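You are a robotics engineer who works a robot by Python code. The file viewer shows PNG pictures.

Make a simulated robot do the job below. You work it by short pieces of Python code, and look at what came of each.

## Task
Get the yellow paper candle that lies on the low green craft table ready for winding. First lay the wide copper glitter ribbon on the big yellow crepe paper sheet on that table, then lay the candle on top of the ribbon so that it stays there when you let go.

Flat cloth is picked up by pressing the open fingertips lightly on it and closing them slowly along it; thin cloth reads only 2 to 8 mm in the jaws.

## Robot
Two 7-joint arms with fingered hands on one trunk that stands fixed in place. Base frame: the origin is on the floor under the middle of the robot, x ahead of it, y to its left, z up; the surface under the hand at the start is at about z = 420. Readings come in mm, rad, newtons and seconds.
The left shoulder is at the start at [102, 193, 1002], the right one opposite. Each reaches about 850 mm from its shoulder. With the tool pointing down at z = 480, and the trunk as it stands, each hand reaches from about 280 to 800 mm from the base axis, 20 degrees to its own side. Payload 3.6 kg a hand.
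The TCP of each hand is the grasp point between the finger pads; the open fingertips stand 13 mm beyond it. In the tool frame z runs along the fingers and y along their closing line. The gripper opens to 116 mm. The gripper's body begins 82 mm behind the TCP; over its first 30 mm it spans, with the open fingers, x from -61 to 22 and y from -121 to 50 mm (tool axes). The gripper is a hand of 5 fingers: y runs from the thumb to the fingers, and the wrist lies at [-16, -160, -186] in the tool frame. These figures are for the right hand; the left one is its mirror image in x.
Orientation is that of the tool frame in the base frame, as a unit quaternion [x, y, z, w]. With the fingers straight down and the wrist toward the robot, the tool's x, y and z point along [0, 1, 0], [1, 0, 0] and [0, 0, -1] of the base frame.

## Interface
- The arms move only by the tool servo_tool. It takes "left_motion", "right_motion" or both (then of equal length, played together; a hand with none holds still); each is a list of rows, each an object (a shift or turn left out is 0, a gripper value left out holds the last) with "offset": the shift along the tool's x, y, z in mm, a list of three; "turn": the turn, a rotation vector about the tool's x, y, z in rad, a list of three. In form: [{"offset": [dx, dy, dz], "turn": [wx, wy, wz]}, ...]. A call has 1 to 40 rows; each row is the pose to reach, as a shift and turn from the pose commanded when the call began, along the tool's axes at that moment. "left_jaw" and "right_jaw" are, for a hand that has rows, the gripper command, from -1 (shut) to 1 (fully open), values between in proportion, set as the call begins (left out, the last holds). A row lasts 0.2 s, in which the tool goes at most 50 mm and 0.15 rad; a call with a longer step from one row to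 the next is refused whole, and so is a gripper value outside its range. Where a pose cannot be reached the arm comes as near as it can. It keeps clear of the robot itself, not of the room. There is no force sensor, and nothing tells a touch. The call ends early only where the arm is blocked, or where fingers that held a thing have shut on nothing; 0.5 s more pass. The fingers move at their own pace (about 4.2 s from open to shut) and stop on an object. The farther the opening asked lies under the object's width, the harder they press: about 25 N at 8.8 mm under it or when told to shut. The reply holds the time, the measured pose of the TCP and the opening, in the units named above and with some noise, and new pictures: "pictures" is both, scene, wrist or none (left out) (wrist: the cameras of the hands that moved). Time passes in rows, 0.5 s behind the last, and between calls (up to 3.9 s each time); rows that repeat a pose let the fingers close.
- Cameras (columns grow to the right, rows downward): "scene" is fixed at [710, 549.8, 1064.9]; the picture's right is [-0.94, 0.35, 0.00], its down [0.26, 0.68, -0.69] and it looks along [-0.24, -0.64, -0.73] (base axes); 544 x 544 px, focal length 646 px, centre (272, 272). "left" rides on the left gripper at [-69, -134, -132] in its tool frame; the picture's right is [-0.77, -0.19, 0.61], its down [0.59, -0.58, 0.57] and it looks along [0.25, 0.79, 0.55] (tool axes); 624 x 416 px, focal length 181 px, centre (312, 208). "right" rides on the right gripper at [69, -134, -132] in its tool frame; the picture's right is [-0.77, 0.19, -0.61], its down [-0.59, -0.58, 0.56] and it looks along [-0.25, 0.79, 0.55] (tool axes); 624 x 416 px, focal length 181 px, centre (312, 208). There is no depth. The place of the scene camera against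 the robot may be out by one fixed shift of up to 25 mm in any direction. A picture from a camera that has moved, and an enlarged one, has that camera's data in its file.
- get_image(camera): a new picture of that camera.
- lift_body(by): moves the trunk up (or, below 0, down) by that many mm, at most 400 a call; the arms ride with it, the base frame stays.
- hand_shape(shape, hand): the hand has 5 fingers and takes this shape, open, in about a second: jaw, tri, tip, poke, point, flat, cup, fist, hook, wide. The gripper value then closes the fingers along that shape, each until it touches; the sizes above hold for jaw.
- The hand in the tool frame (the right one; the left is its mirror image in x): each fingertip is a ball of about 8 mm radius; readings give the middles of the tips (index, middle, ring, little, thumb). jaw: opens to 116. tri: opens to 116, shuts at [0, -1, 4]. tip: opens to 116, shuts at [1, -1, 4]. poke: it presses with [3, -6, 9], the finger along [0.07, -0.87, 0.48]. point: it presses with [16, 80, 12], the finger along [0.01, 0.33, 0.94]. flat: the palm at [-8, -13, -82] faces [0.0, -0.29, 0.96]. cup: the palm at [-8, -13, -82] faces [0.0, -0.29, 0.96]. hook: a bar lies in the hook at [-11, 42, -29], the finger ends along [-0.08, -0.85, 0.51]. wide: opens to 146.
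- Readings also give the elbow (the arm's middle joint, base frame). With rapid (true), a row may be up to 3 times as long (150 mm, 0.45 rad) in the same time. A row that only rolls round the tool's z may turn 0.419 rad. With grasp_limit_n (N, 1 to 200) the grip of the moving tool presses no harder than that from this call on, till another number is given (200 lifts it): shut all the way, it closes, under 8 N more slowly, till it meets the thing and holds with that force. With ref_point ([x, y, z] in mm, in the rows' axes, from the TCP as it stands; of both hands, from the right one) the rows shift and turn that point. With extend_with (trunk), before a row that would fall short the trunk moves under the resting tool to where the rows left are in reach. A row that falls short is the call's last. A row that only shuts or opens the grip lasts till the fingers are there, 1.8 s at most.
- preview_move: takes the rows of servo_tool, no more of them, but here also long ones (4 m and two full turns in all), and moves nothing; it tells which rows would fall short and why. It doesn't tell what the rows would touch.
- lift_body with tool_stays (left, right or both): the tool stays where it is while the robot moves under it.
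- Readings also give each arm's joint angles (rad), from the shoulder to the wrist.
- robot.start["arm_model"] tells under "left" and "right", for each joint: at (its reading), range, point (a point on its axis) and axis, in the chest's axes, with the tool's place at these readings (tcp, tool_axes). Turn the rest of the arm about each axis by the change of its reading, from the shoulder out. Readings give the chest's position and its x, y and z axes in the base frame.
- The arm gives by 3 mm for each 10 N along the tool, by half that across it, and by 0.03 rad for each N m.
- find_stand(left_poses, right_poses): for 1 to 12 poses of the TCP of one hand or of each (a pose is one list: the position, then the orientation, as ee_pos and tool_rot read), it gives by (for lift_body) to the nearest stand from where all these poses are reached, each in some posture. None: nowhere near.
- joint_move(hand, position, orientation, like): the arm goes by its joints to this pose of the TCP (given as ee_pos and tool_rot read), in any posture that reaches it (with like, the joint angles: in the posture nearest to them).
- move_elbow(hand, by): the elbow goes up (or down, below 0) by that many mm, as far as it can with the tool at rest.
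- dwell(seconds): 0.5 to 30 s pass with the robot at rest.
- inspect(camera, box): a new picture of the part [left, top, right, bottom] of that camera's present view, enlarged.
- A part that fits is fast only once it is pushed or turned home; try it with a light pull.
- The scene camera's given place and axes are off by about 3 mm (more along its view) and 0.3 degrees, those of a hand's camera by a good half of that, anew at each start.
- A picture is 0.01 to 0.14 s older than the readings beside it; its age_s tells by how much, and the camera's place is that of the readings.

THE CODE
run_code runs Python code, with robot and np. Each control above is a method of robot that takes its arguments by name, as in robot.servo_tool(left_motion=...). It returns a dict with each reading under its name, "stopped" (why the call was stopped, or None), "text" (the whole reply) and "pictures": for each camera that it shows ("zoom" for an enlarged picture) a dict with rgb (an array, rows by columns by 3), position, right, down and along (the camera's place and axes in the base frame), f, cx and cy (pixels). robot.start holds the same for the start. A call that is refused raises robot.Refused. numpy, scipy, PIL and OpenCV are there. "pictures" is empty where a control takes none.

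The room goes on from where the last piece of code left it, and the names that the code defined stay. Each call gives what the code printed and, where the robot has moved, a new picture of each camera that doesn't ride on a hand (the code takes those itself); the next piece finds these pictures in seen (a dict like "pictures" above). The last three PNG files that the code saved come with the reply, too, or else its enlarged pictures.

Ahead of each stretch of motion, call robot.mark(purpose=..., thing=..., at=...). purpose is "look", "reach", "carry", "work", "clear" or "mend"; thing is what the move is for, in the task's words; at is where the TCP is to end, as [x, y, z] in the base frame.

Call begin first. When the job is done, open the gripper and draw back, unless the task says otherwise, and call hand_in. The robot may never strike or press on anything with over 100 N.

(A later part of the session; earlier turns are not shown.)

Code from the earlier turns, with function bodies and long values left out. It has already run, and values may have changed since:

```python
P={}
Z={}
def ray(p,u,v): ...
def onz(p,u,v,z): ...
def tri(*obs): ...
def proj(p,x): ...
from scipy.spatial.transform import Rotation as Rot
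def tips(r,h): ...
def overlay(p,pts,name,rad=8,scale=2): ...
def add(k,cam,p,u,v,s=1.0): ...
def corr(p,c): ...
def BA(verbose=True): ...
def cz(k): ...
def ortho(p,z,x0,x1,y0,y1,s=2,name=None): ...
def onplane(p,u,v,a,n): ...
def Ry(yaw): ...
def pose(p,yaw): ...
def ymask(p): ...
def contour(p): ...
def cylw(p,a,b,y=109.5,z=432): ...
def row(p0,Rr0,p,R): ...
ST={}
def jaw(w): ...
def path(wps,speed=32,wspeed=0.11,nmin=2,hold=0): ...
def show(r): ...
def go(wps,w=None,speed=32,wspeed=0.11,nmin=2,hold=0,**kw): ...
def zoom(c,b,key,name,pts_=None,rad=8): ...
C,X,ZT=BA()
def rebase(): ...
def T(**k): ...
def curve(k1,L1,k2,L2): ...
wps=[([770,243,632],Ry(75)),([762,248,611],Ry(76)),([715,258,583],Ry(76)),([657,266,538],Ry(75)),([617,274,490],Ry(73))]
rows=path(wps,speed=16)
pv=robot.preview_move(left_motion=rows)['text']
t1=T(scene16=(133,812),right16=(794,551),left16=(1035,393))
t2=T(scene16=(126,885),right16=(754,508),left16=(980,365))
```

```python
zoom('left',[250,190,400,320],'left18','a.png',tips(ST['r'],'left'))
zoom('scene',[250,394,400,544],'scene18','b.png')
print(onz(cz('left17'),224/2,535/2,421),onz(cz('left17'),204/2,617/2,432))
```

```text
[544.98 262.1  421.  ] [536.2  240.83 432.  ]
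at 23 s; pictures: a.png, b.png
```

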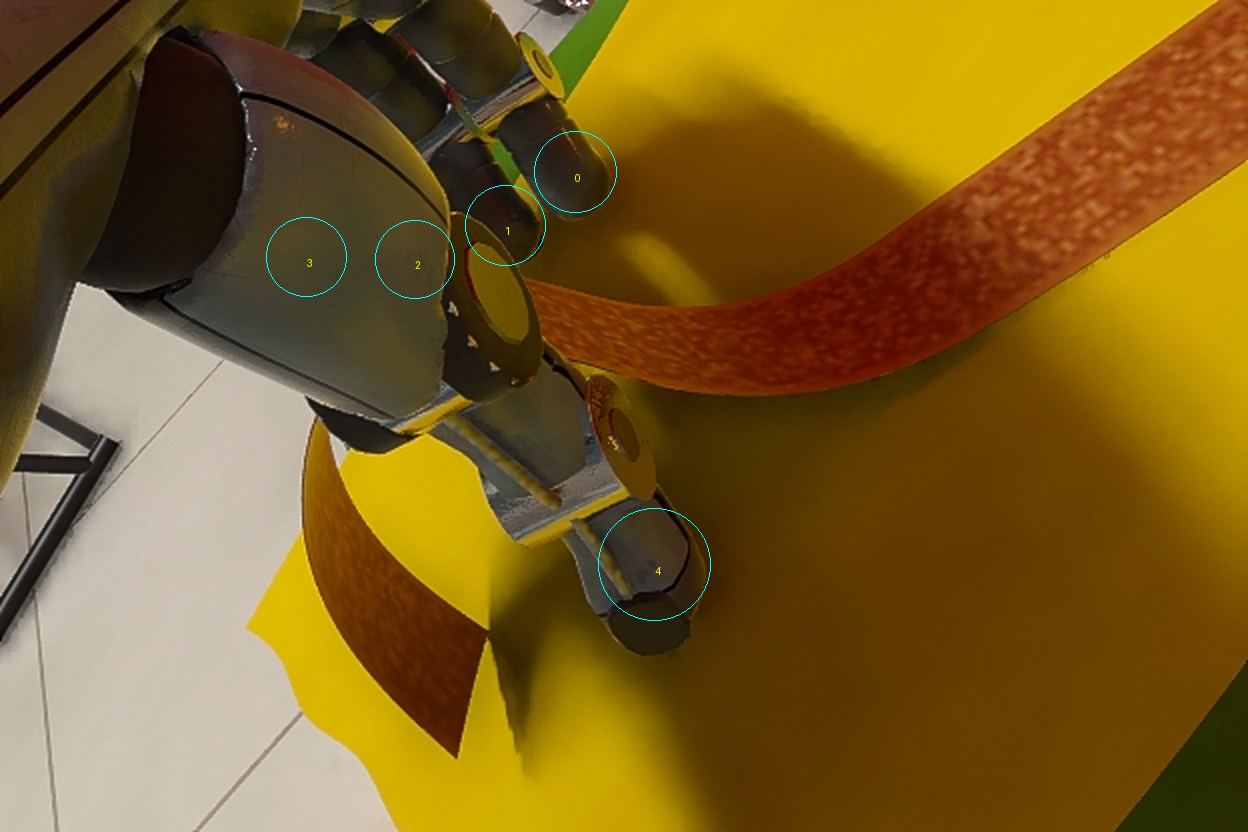

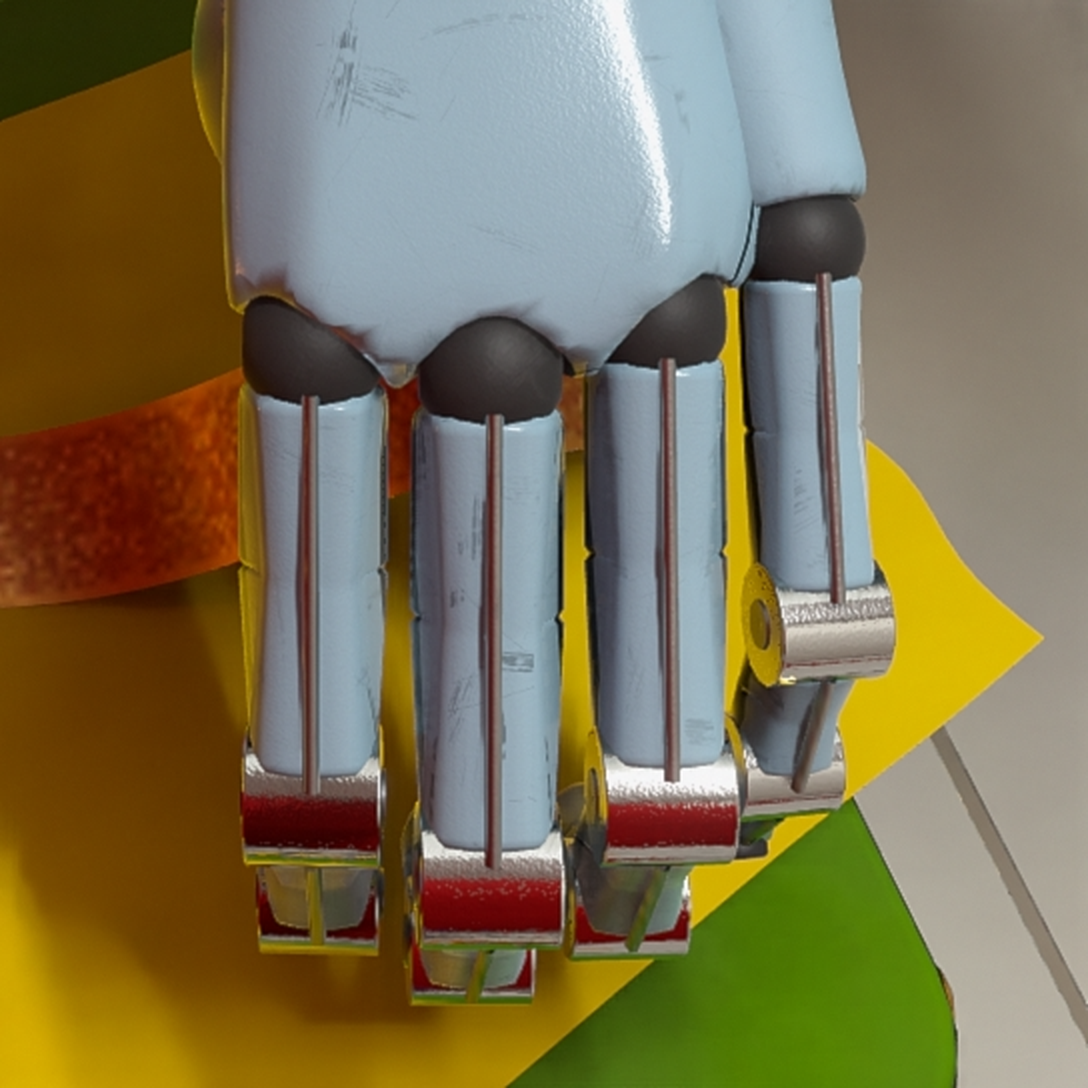

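```python
rebase()
tgt=ST['p']+58*np.array([-0.946,0.326,0])+[0,0,-1]
robot.mark(purpose='work',thing='wide copper glitter ribbon',at=tgt.round(1).tolist())
r=go([(tgt,Ry(71))],speed=12)
zoom('left',[250,160,550,360],'left19','a.png')
zoom('scene',[90,214,420,544],'scene19','b.png')
```

```text
t 25.2 stopped None pos [534.8, 296.1, 438.1] ypr [71.   -0.04 -0.23] w 66.9
 tips [[-9.2, 39.7, 3.8], [9.4, 41.5, 3.8], [27.7, 40.7, -0.1], [43.8, 44.1, -16.0], [-0.5, -41.9, 5.3]] q [0.496, 0.133, -0.072, 1.976, -0.752, -1.766, 1.232] elbow [198.3, 216.1, 541.7] chest [141.5, -0.6, 866.5]
at 25 s; pictures: scene, a.png, b.png
```

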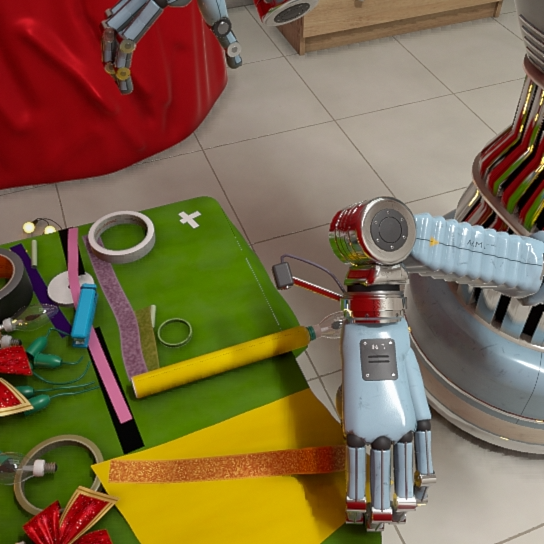

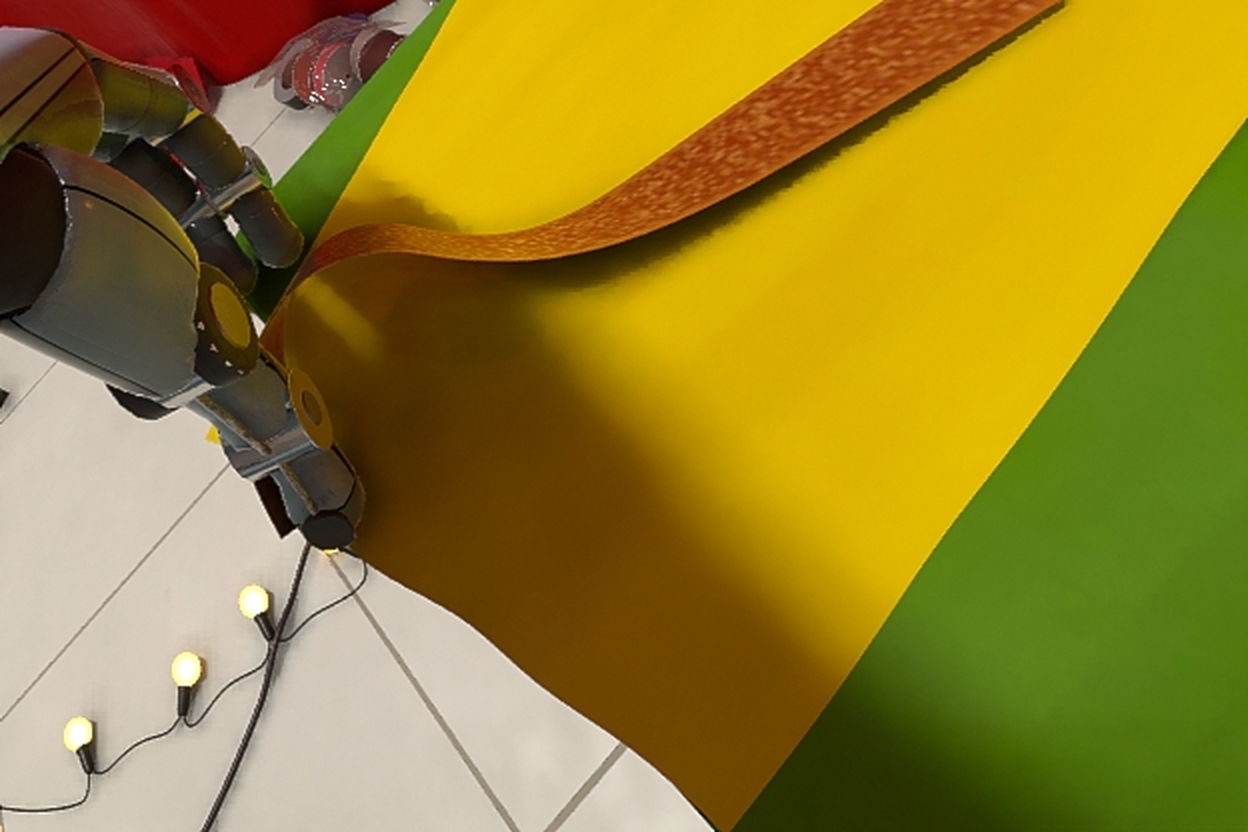

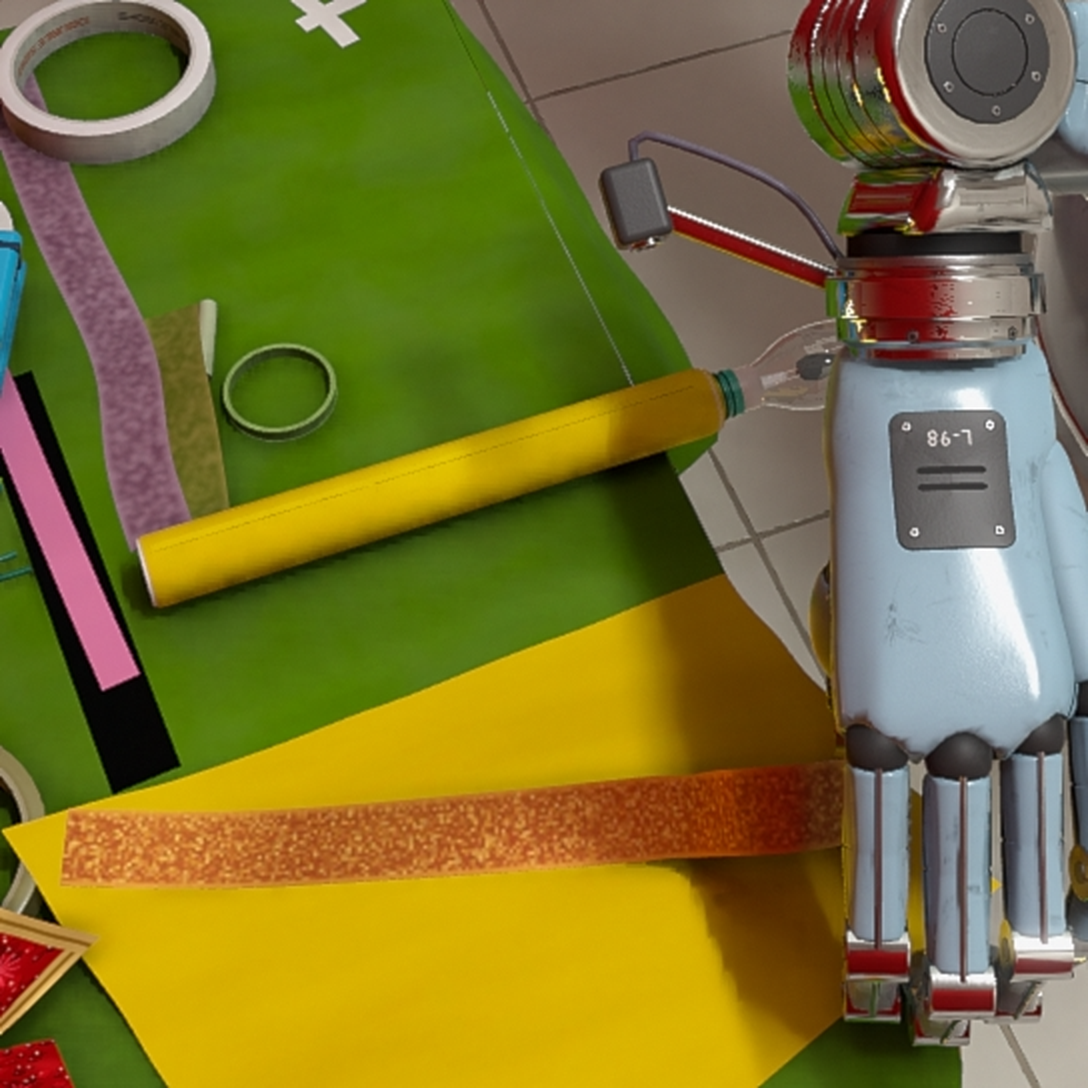

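```python
print(tips(ST['r'],'left'))
zoom('left',[280,200,440,307],'left20','a.png')
zoom('scene',[270,410,400,540],'scene20','b.png')
curve('scene19',[(450,796),(550,786),(650,777),(720,770),(780,765),(830,760)],'left19',[(1060,3),(900,100),(760,180),(650,233),(560,258),(480,261),(400,251),(340,260),(300,285),(284,330),(290,370)])
curve('scene19',[(450,876),(550,869),(650,862),(720,857),(780,851),(830,847)],'left19',[(880,0),(760,87),(650,165),(570,215),(500,233),(440,230),(390,223),(340,232),(305,262),(265,330)])
print(onz(cz('left19'),280/2,539/2,425),onz(cz('left19'),280/2,539/2,435))
```

```text
[[556.44 330.64 434.36]
 [539.44 338.4  434.29]
 [521.86 343.6  438.12]
 [507.68 352.07 453.96]
 [521.65 256.32 432.77]]
   (450, 796) (array([654.8, 223.4, 424.3]), [0.1, 0.1])
   (550, 786) (array([623.7, 233.7, 428.1]), [0.2, 0.2])
   (650, 777) (array([593.8, 246.7, 436.8]), [0.0, 0.0])
   (720, 770) (array([575.7, 260.1, 452.8]), [0.1, 0.1])
   (780, 765) (array([560.1, 270.3, 463.4]), [0.0, 0.0])
   (830, 760) (array([543.8, 272.6, 459.8]), [0.0, 0.0])
   (450, 876) (array([662.9, 247.9, 420.4]), [0.1, 0.1])
   (550, 869) (array([632.3, 257. , 420.2]), [0.2, 0.2])
   (650, 862) (array([602. , 267.8, 423.5]), [0.0, 0.0])
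   (720, 857) (array([583.6, 280.4, 437.9]), [0.0, 0.0])
   (780, 851) (array([568.4, 290.5, 450.1]), [0.0, 0.0])
   (830, 847) (array([553.1, 294.2, 448.7]), [0.0, 0.0])
[505.03 262.85 425.  ] [508.43 254.91 435.  ]
at 25 s; pictures: a.png, b.png
```

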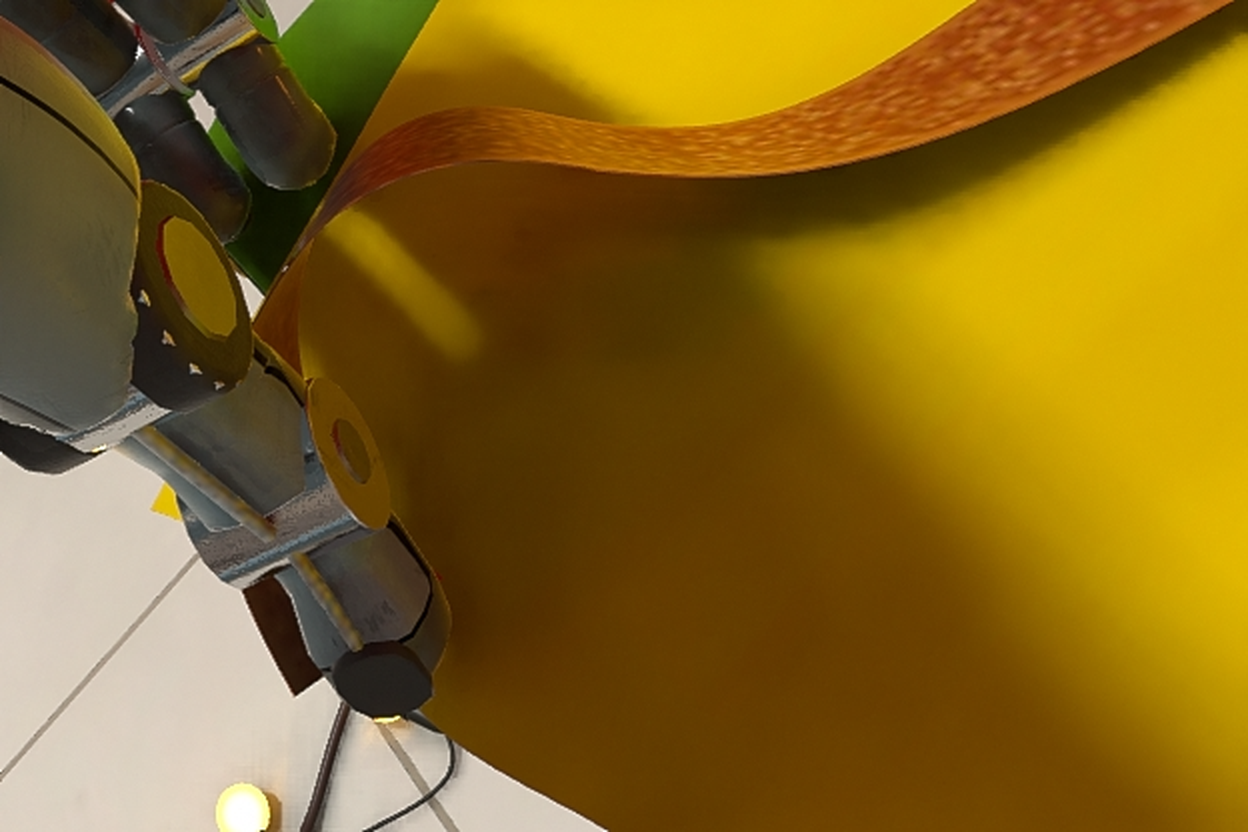

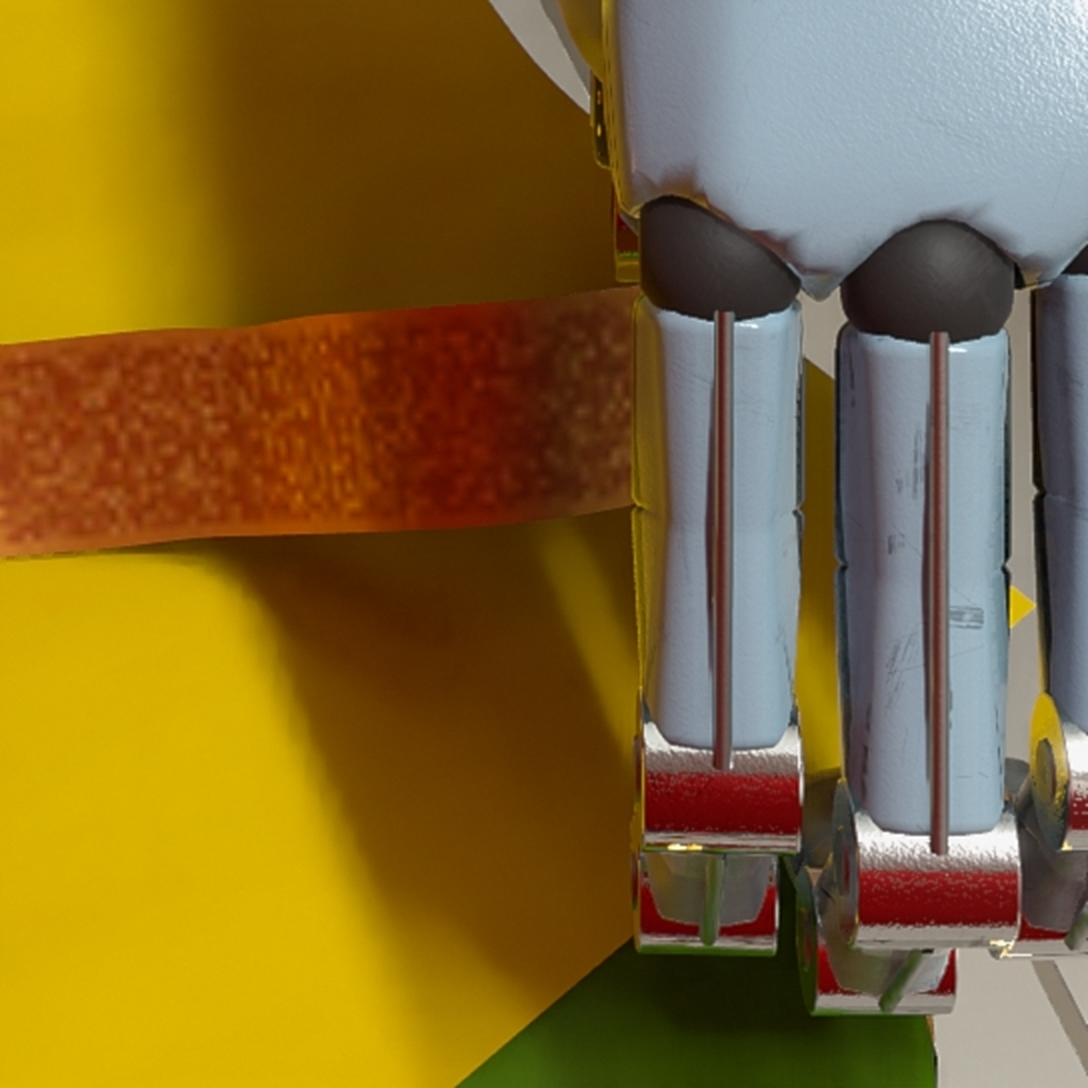

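```python
rebase()
p=ST['p']
w1=[(p+[-2,-13,6],Ry(71)),(p+[2,-18,45],Ry(71)),(p+[20,-35,80],Ry(60))]
w2=[([595,190,530],Ry(-10)),([603,110,485],Ry(-90))]
rows=path(w1+w2,speed=28,wspeed=0.125)
pv=robot.preview_move(left_motion=rows)['text'];print(len(rows),pv)
Q=np.array([np.r_[x['offset'],x['turn']] for x in rows]);d=np.diff(Q,axis=0);print(np.linalg.norm(d[:,:3],axis=1).round(0),np.linalg.norm(d[:,3:],axis=1).max())
```

```text
32 every row is in reach
left fingertips at the last pose, as now bent (base frame): [[593.0, 70.0, 481.0], [611.0, 69.0, 482.0], [630.0, 68.0, 486.0], [646.0, 65.0, 502.0], [603.0, 152.0, 480.0]]
[ 8. 12. 17. 18. 23. 13.  9.  9.  9.  8.  8.  8.  8.  7.  7.  7.  7.  7.
  8.  8.  8.  7.  7.  7.  7.  6.  6.  5.  4.  4.  3.] 0.12858201889251578
at 25 s; pictures: scene
```

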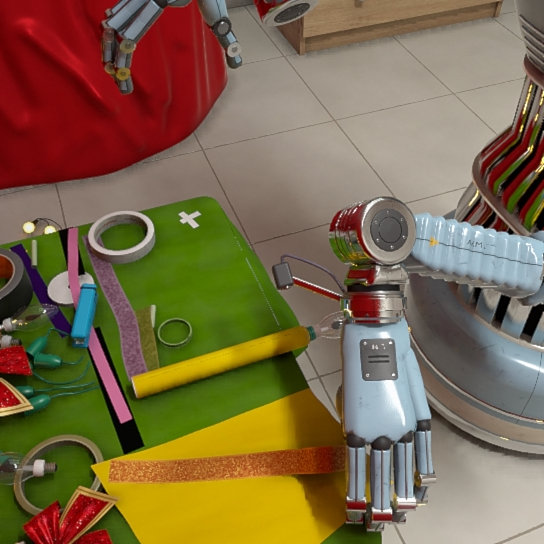

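```python
robot.mark(purpose='clear',thing='wide copper glitter ribbon',at=w1[-1][0].round(1).tolist())
r=go(w1,speed=22)
zoom('left',[250,180,550,380],'left21','a.png')
```

```text
t 26.9 stopped None pos [554.6, 262.0, 517.7] ypr [59.73  0.06  0.22] w 66.9
 tips [[-9.2, 39.7, 3.8], [9.4, 41.5, 3.8], [27.7, 40.7, -0.1], [43.8, 44.1, -16.0], [-0.5, -41.9, 5.3]] q [0.606, 0.164, -0.119, 2.168, -0.716, -1.911, 0.967] elbow [235.2, 216.0, 551.3] chest [141.4, -0.6, 866.6]
at 27 s; pictures: scene, a.png
```

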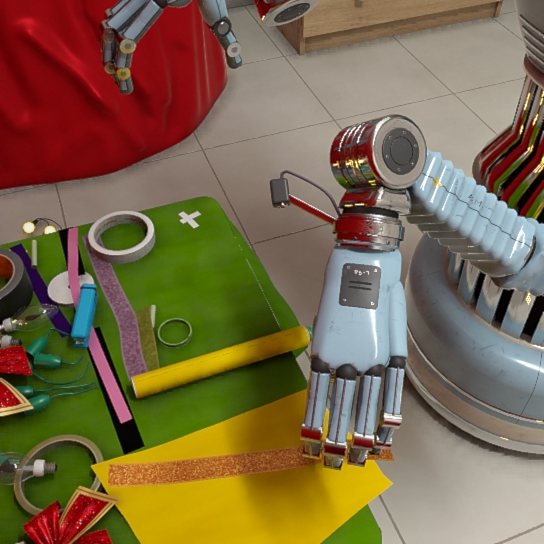

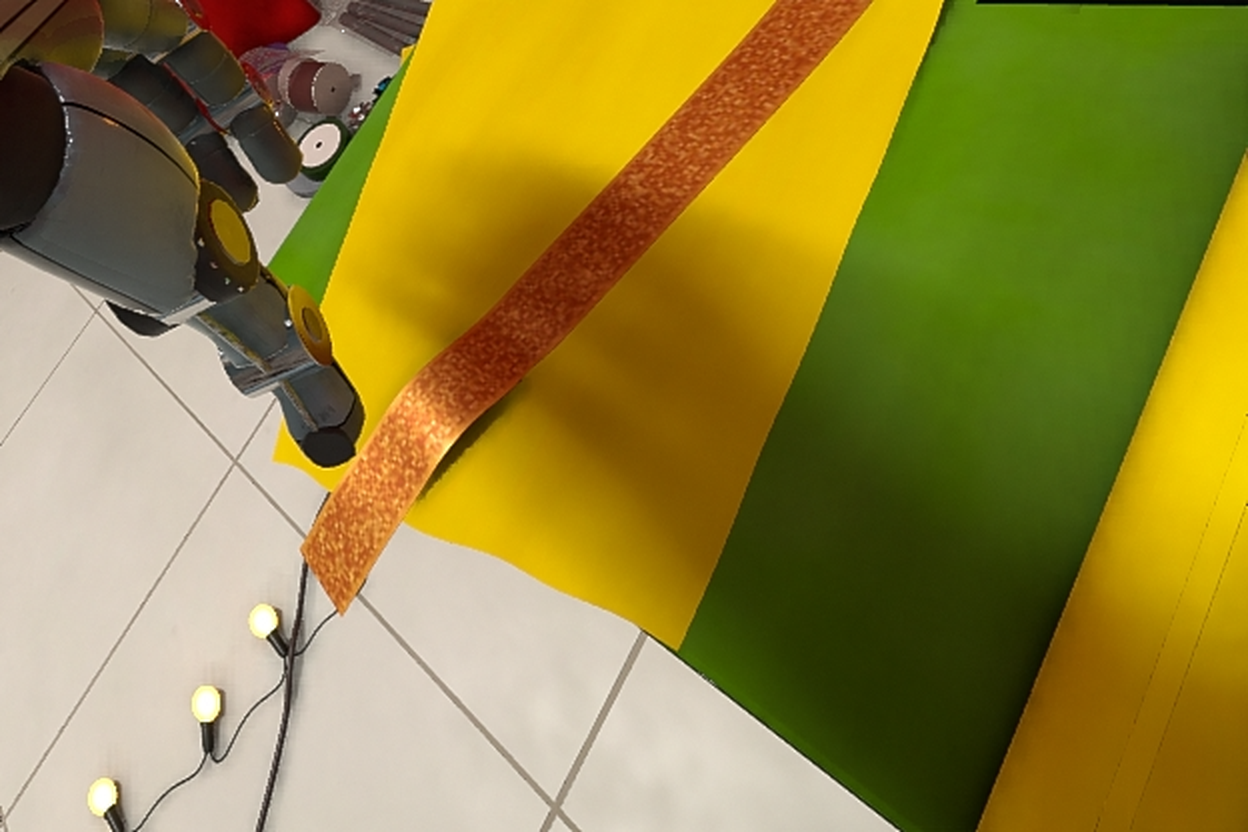

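```python
rebase()
robot.mark(purpose='reach',thing='yellow paper candle',at=[600,110,436])
r=go([([592,195,530],Ry(-10)),([600,110,482],Ry(-90))],w=56,speed=28,wspeed=0.135,pictures='both')
P['left_c']=r['pictures']['left'];P['scene_c']=r['pictures']['scene']
overlay(corr(P['left_c'],C['left']),[[x,109,432.6] for x in (520,560,600,640,680,720)],'a.png',13.3)
ortho(cz('left21'),420,440,820,80,400,2.5,'b.png')
zoom('right',[0,60,330,280],'right22','c.png')
```

```text
t 32.4 stopped None pos [601.6, 108.3, 481.8] ypr [-90.    -0.46   0.23] w 57.5
 tips [[-9.3, 36.3, 5.5], [10.6, 36.3, 4.2], [28.0, 36.4, 0.6], [43.9, 38.5, -15.9], [-0.3, -36.8, 5.0]] q [0.92, 0.757, -0.274, 1.47, 1.574, -1.372, -1.211] elbow [343.0, 357.7, 647.8] chest [141.4, -1.1, 867.4]
at 32 s; pictures: scene, a.png, b.png, c.png
```

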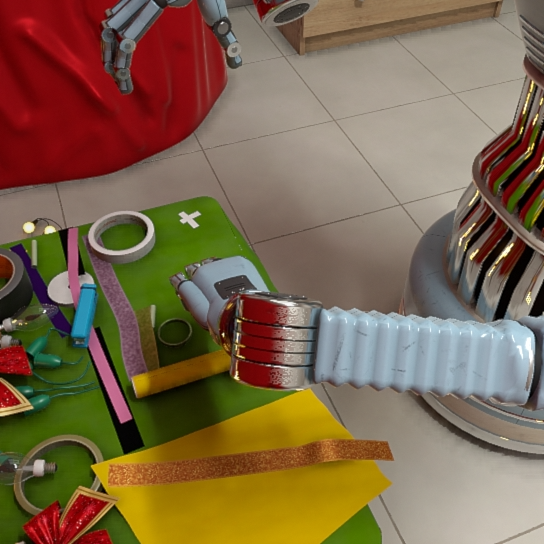

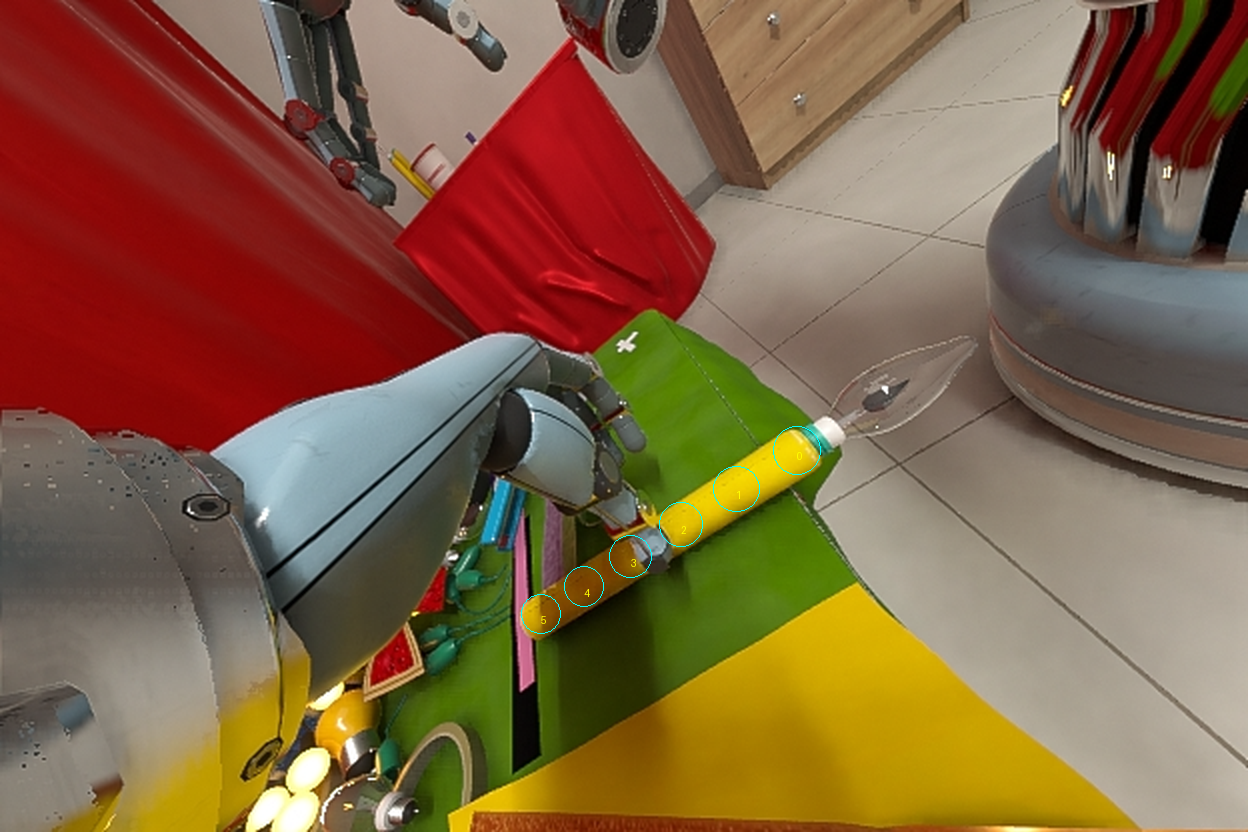

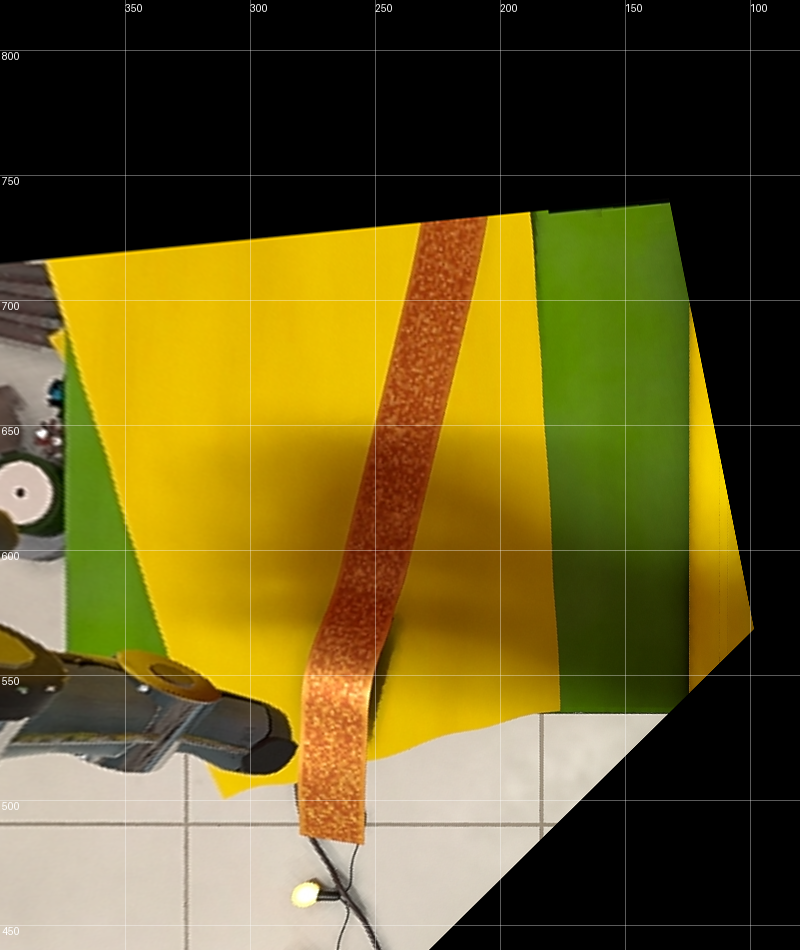

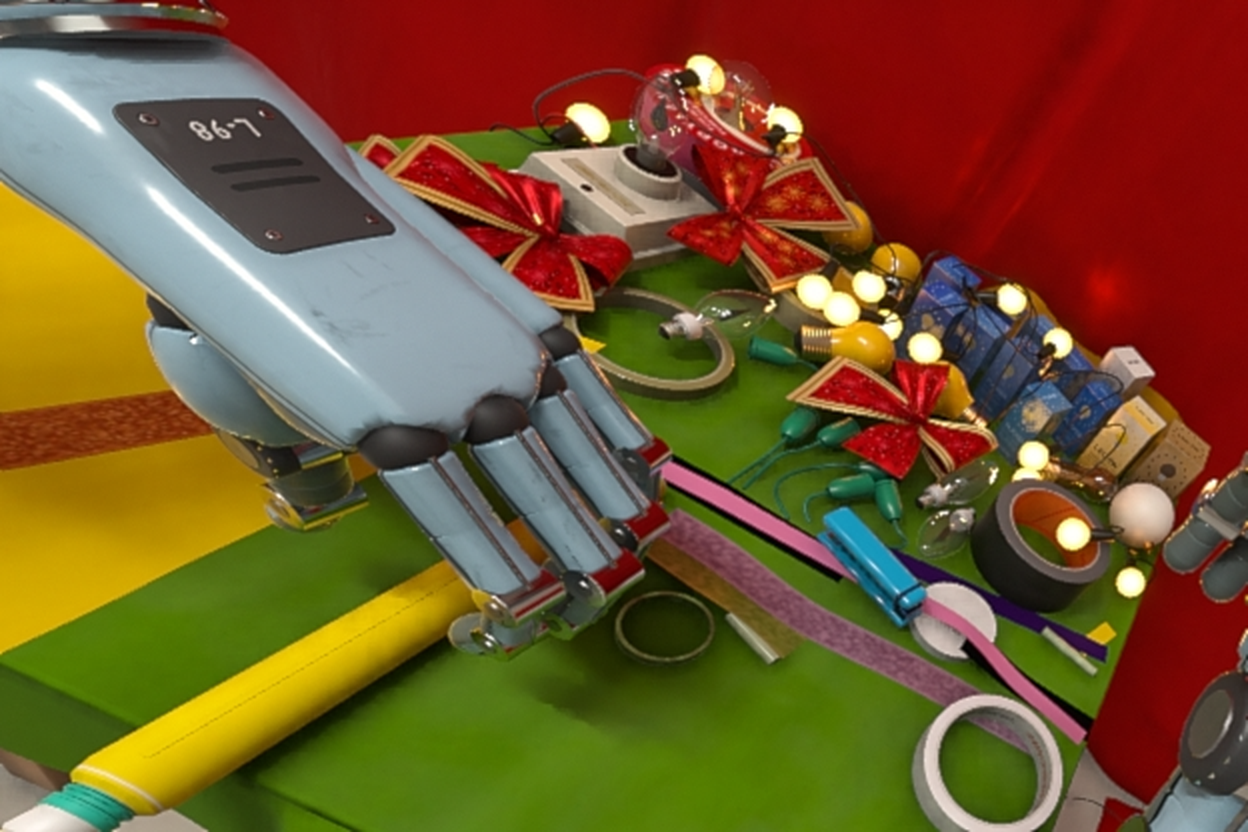

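```python
zoom('scene',[85,224,405,544],'scene22','b.png')
rebase()
G=np.array([600,108.8,435.5]); GR=Ry(-90)
robot.mark(purpose='reach',thing='yellow paper candle',at=G.tolist())
r=go([(G,GR)],nmin=4)
r=go([(G,GR)],w=0,nmin=1,grasp_limit_n=9)
tb=tips(r,'left');print(tb)
zoom('left',[240,150,510,330],'left23','a.png',[[x,109,432.6] for x in (520,560,600,640,680,720)],13.3)
zoom('right',[0,160,210,300],'right23','c.png')
```

```text
t 33.6 stopped None pos [598.4, 108.1, 436.7] ypr [-89.77   0.12  -0.23] w 57.5
 tips [[-9.3, 36.3, 5.5], [10.6, 36.3, 4.2], [28.0, 36.4, 0.6], [43.9, 38.5, -15.9], [-0.3, -36.8, 5.0]] q [0.901, 0.709, -0.305, 1.367, 1.543, -1.332, -1.309] elbow [336.5, 348.7, 636.4] chest [141.4, -1.0, 867.4]
t 35.7 stopped None pos [598.4, 108.5, 436.6] ypr [-89.77   0.11  -0.11] w 19.8
 tips [[-9.4, 18.1, 5.3], [10.1, 17.4, 4.8], [28.0, 18.4, -1.6], [43.7, 12.6, -16.3], [0.2, -19.5, 4.9]] q [0.899, 0.709, -0.304, 1.368, 1.543, -1.332, -1.309] elbow [337.9, 348.0, 639.9] chest [141.4, -1.0, 867.4]
[[589.06  90.37 431.28]
 [608.56  91.15 431.74]
 [626.48  90.21 438.11]
 [642.18  96.04 452.79]
 [598.51 128.01 431.74]]
at 36 s; pictures: scene, b.png, a.png, c.png
```

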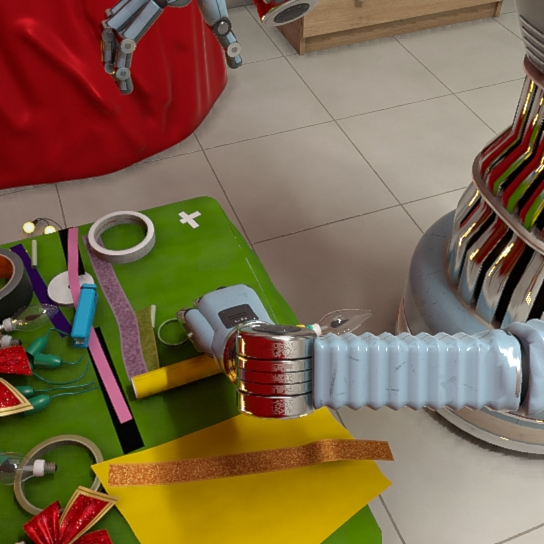

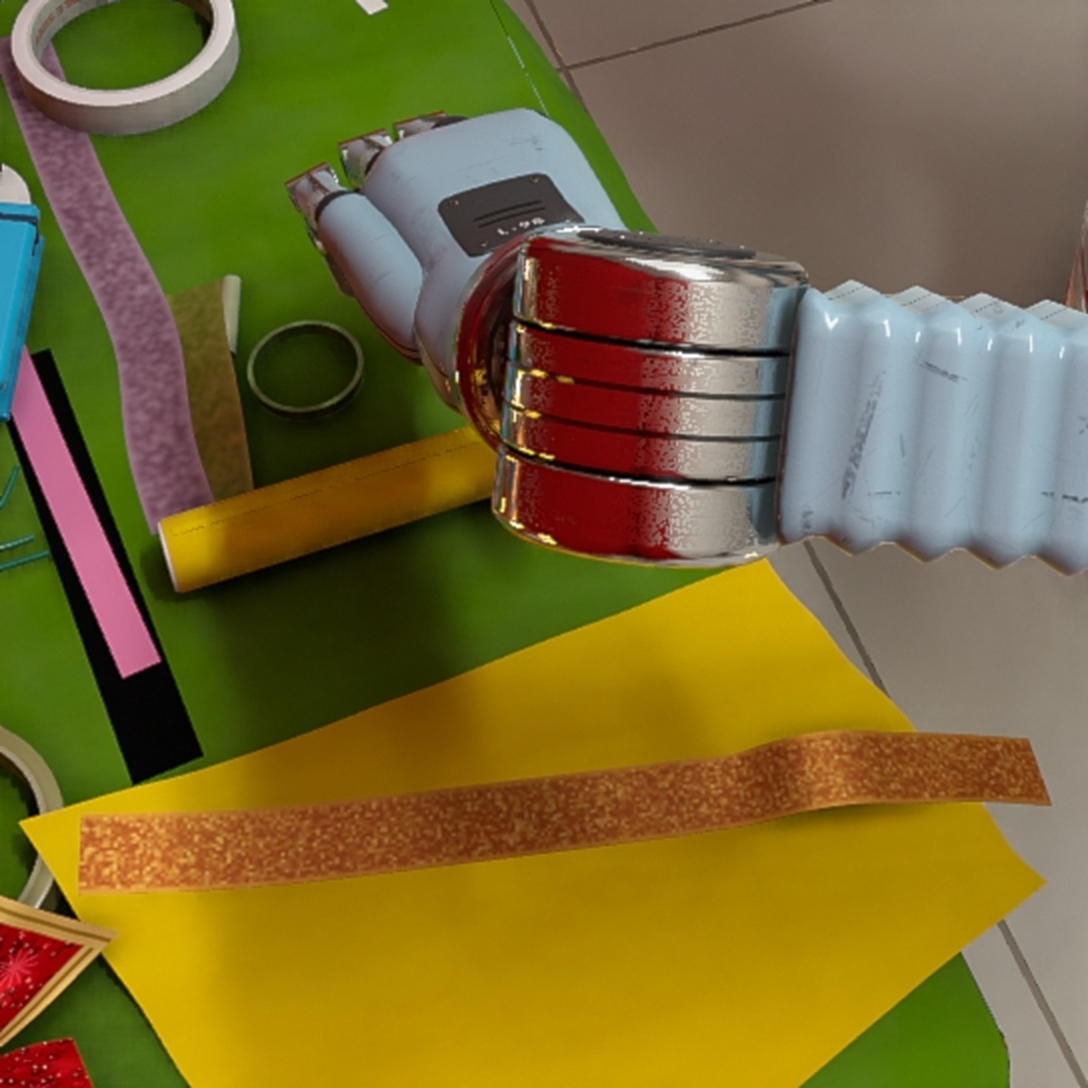

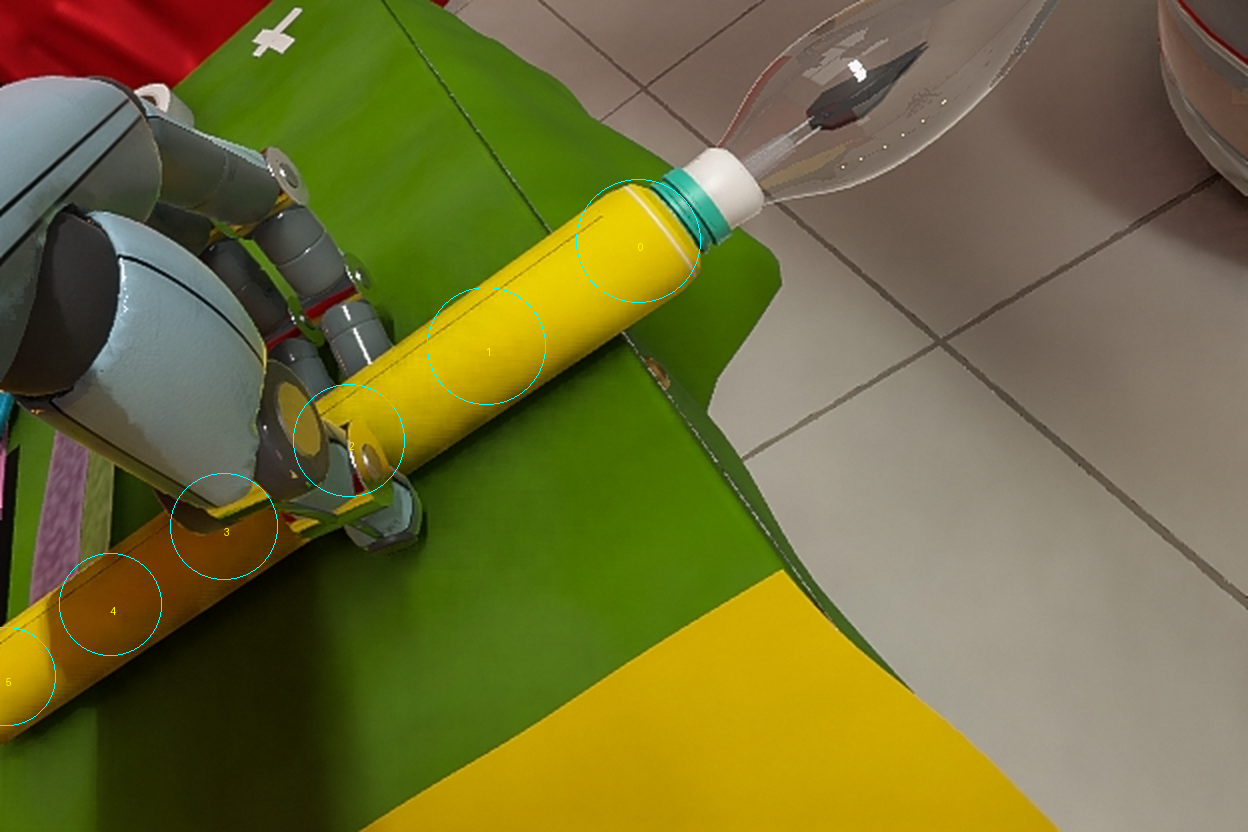

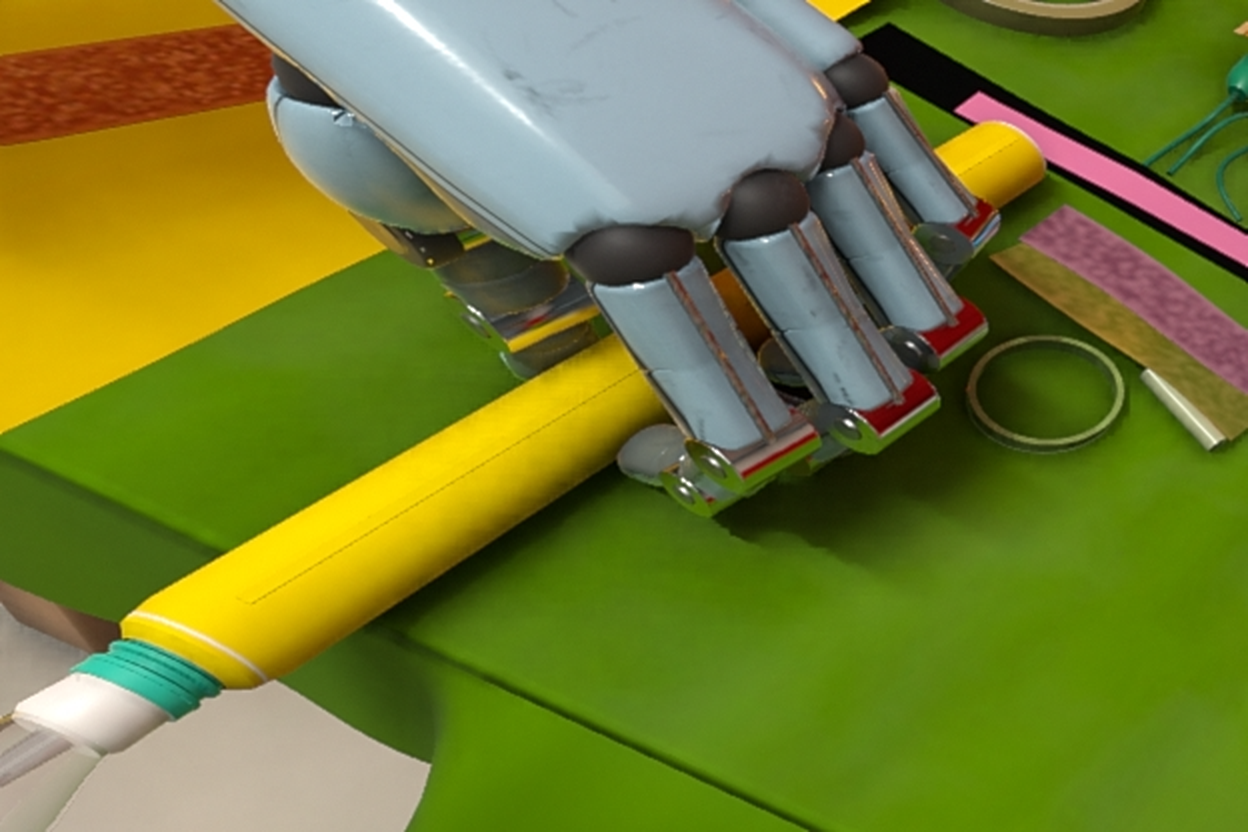

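```python
rg=ST['r']; Rg=Rot.from_quat(rg['left_tool_rot']); pg=np.array(rg['left_ee_pos'])
cand_t=Rg.inv().apply(np.array([[x,109,432.6] for x in (520,560,600,640,680,720)])-pg)
def cand(r): return np.array(r['left_ee_pos'])+Rot.from_quat(r['left_tool_rot']).apply(cand_t)
robot.mark(purpose='carry',thing='yellow paper candle',at=[618,245,437.6])
r=go([([600,113,462],Ry(-90)),([609,175,482],Ry(-80)),([618,238,468],Ry(-71)),([619,245,452],Ry(-70))],speed=20)
zoom('left',[240,150,510,330],'left24','a.png',cand(r),13.3)
zoom('right',[0,80,210,220],'right24','c.png',cand(r),13.3)
print(cand(r))
```

```text
t 38.7 stopped None pos [616.8, 245.2, 452.2] ypr [-70.08   0.58  -0.01] w 15.8
 tips [[-9.4, 18.1, 5.3], [10.1, 17.4, 4.8], [26.8, 17.2, -0.2], [43.7, 12.6, -16.3], [0.2, -19.5, 4.9]] q [0.724, 0.873, -0.068, 1.358, 1.611, -1.265, -1.255] elbow [287.2, 403.2, 655.6] chest [141.3, -0.9, 867.5]
[[542.81 219.28 448.07]
 [580.47 232.76 448.14]
 [618.13 246.24 448.21]
 [655.79 259.72 448.28]
 [693.45 273.2  448.34]
 [731.11 286.68 448.41]]
at 39 s; pictures: scene, a.png, c.png
```

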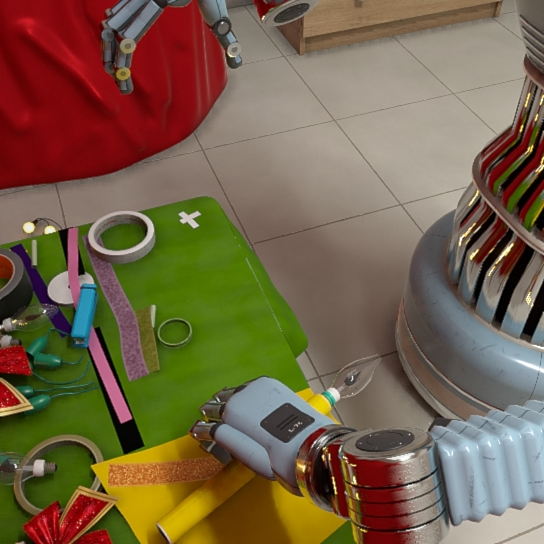

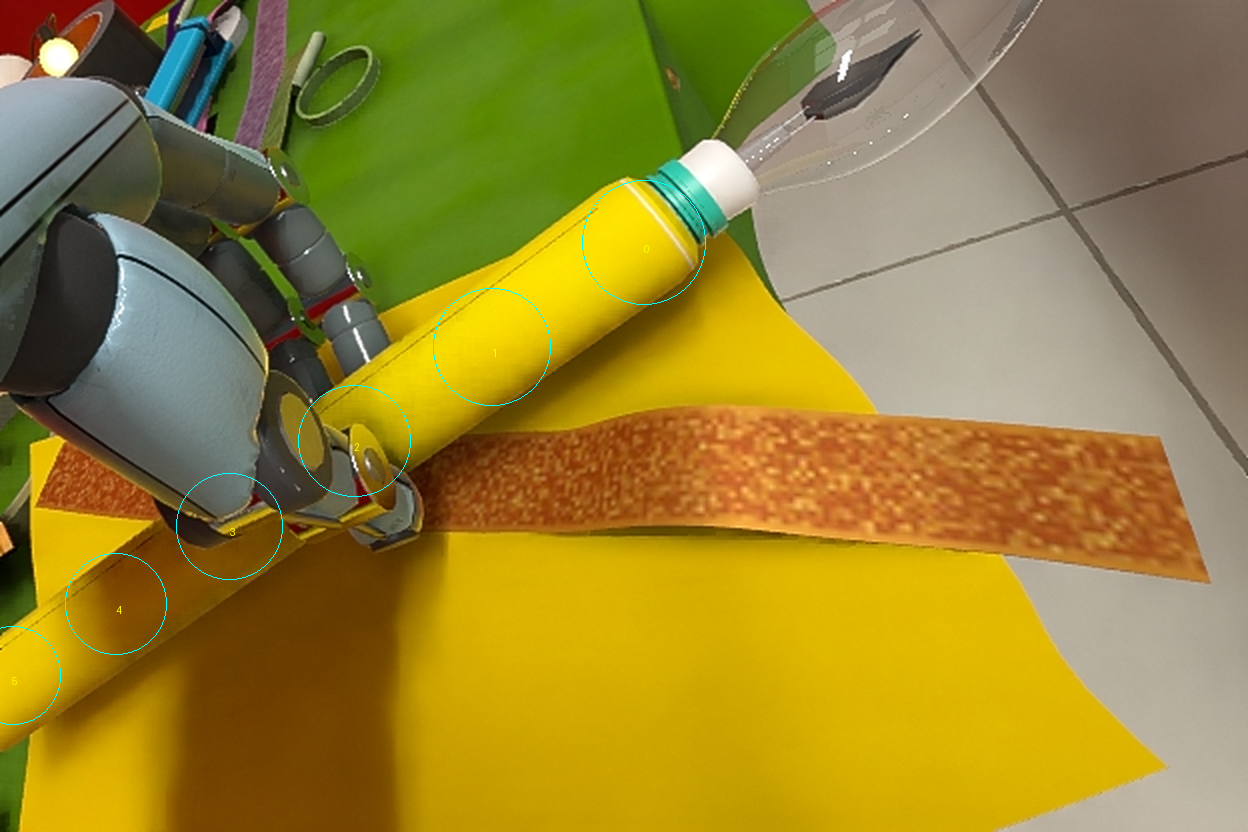

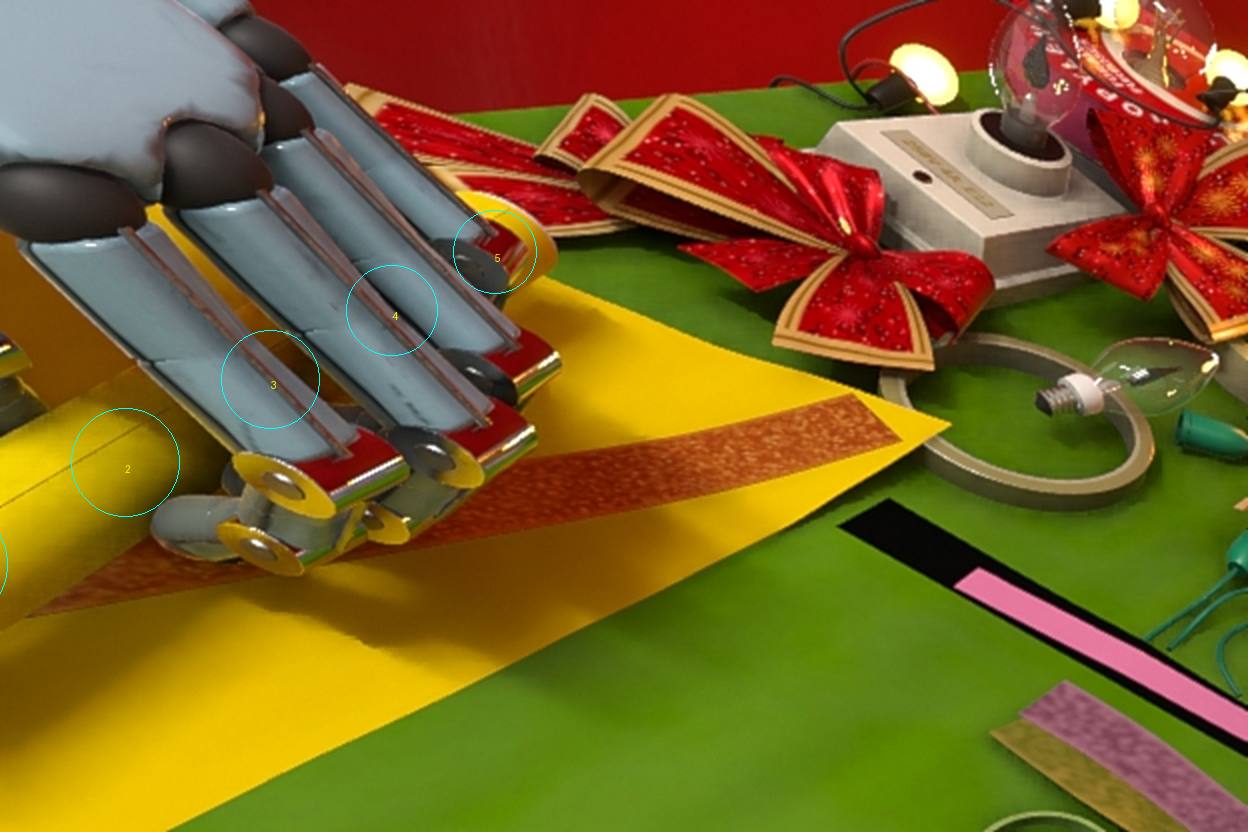

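```python
rebase()
G2=np.array([616.5,242.5,437.0])
robot.mark(purpose='carry',thing='yellow paper candle',at=G2.tolist())
r=go([(G2,Ry(-70))],nmin=4)
zoom('left',[240,150,510,330],'left25','a.png',cand(r),13.3)
robot.mark(purpose='clear',thing='yellow paper candle',at=G2.tolist())
r=go([(G2,Ry(-70))],w=46,nmin=1,hold=2)
zoom('left',[240,150,510,330],'left26','b.png',cand(r),13.3)
zoom('right',[0,80,210,220],'right26','c.png')
```

```text
t 39.9 stopped None pos [616.9, 243.3, 437.0] ypr [-70.19  -0.11  -0.02] w 15.8
 tips [[-9.4, 18.1, 5.3], [10.1, 17.4, 4.8], [26.8, 17.2, -0.2], [43.7, 12.6, -16.3], [0.2, -19.5, 4.9]] q [0.723, 0.845, -0.073, 1.318, 1.611, -1.25, -1.302] elbow [287.2, 396.9, 648.8] chest [141.3, -0.9, 867.4]
t 41.6 stopped None pos [616.9, 243.5, 437.3] ypr [-70.19  -0.11  -0.02] w 46.5
 tips [[-7.9, 30.3, 4.9], [10.2, 30.9, 5.5], [28.3, 32.2, 0.0], [44.0, 34.0, -17.9], [-0.4, -32.1, 4.6]] q [0.723, 0.845, -0.073, 1.318, 1.611, -1.251, -1.3] elbow [287.1, 395.8, 649.5] chest [141.3, -0.9, 867.4]
at 42 s; pictures: scene, a.png, b.png, c.png
```

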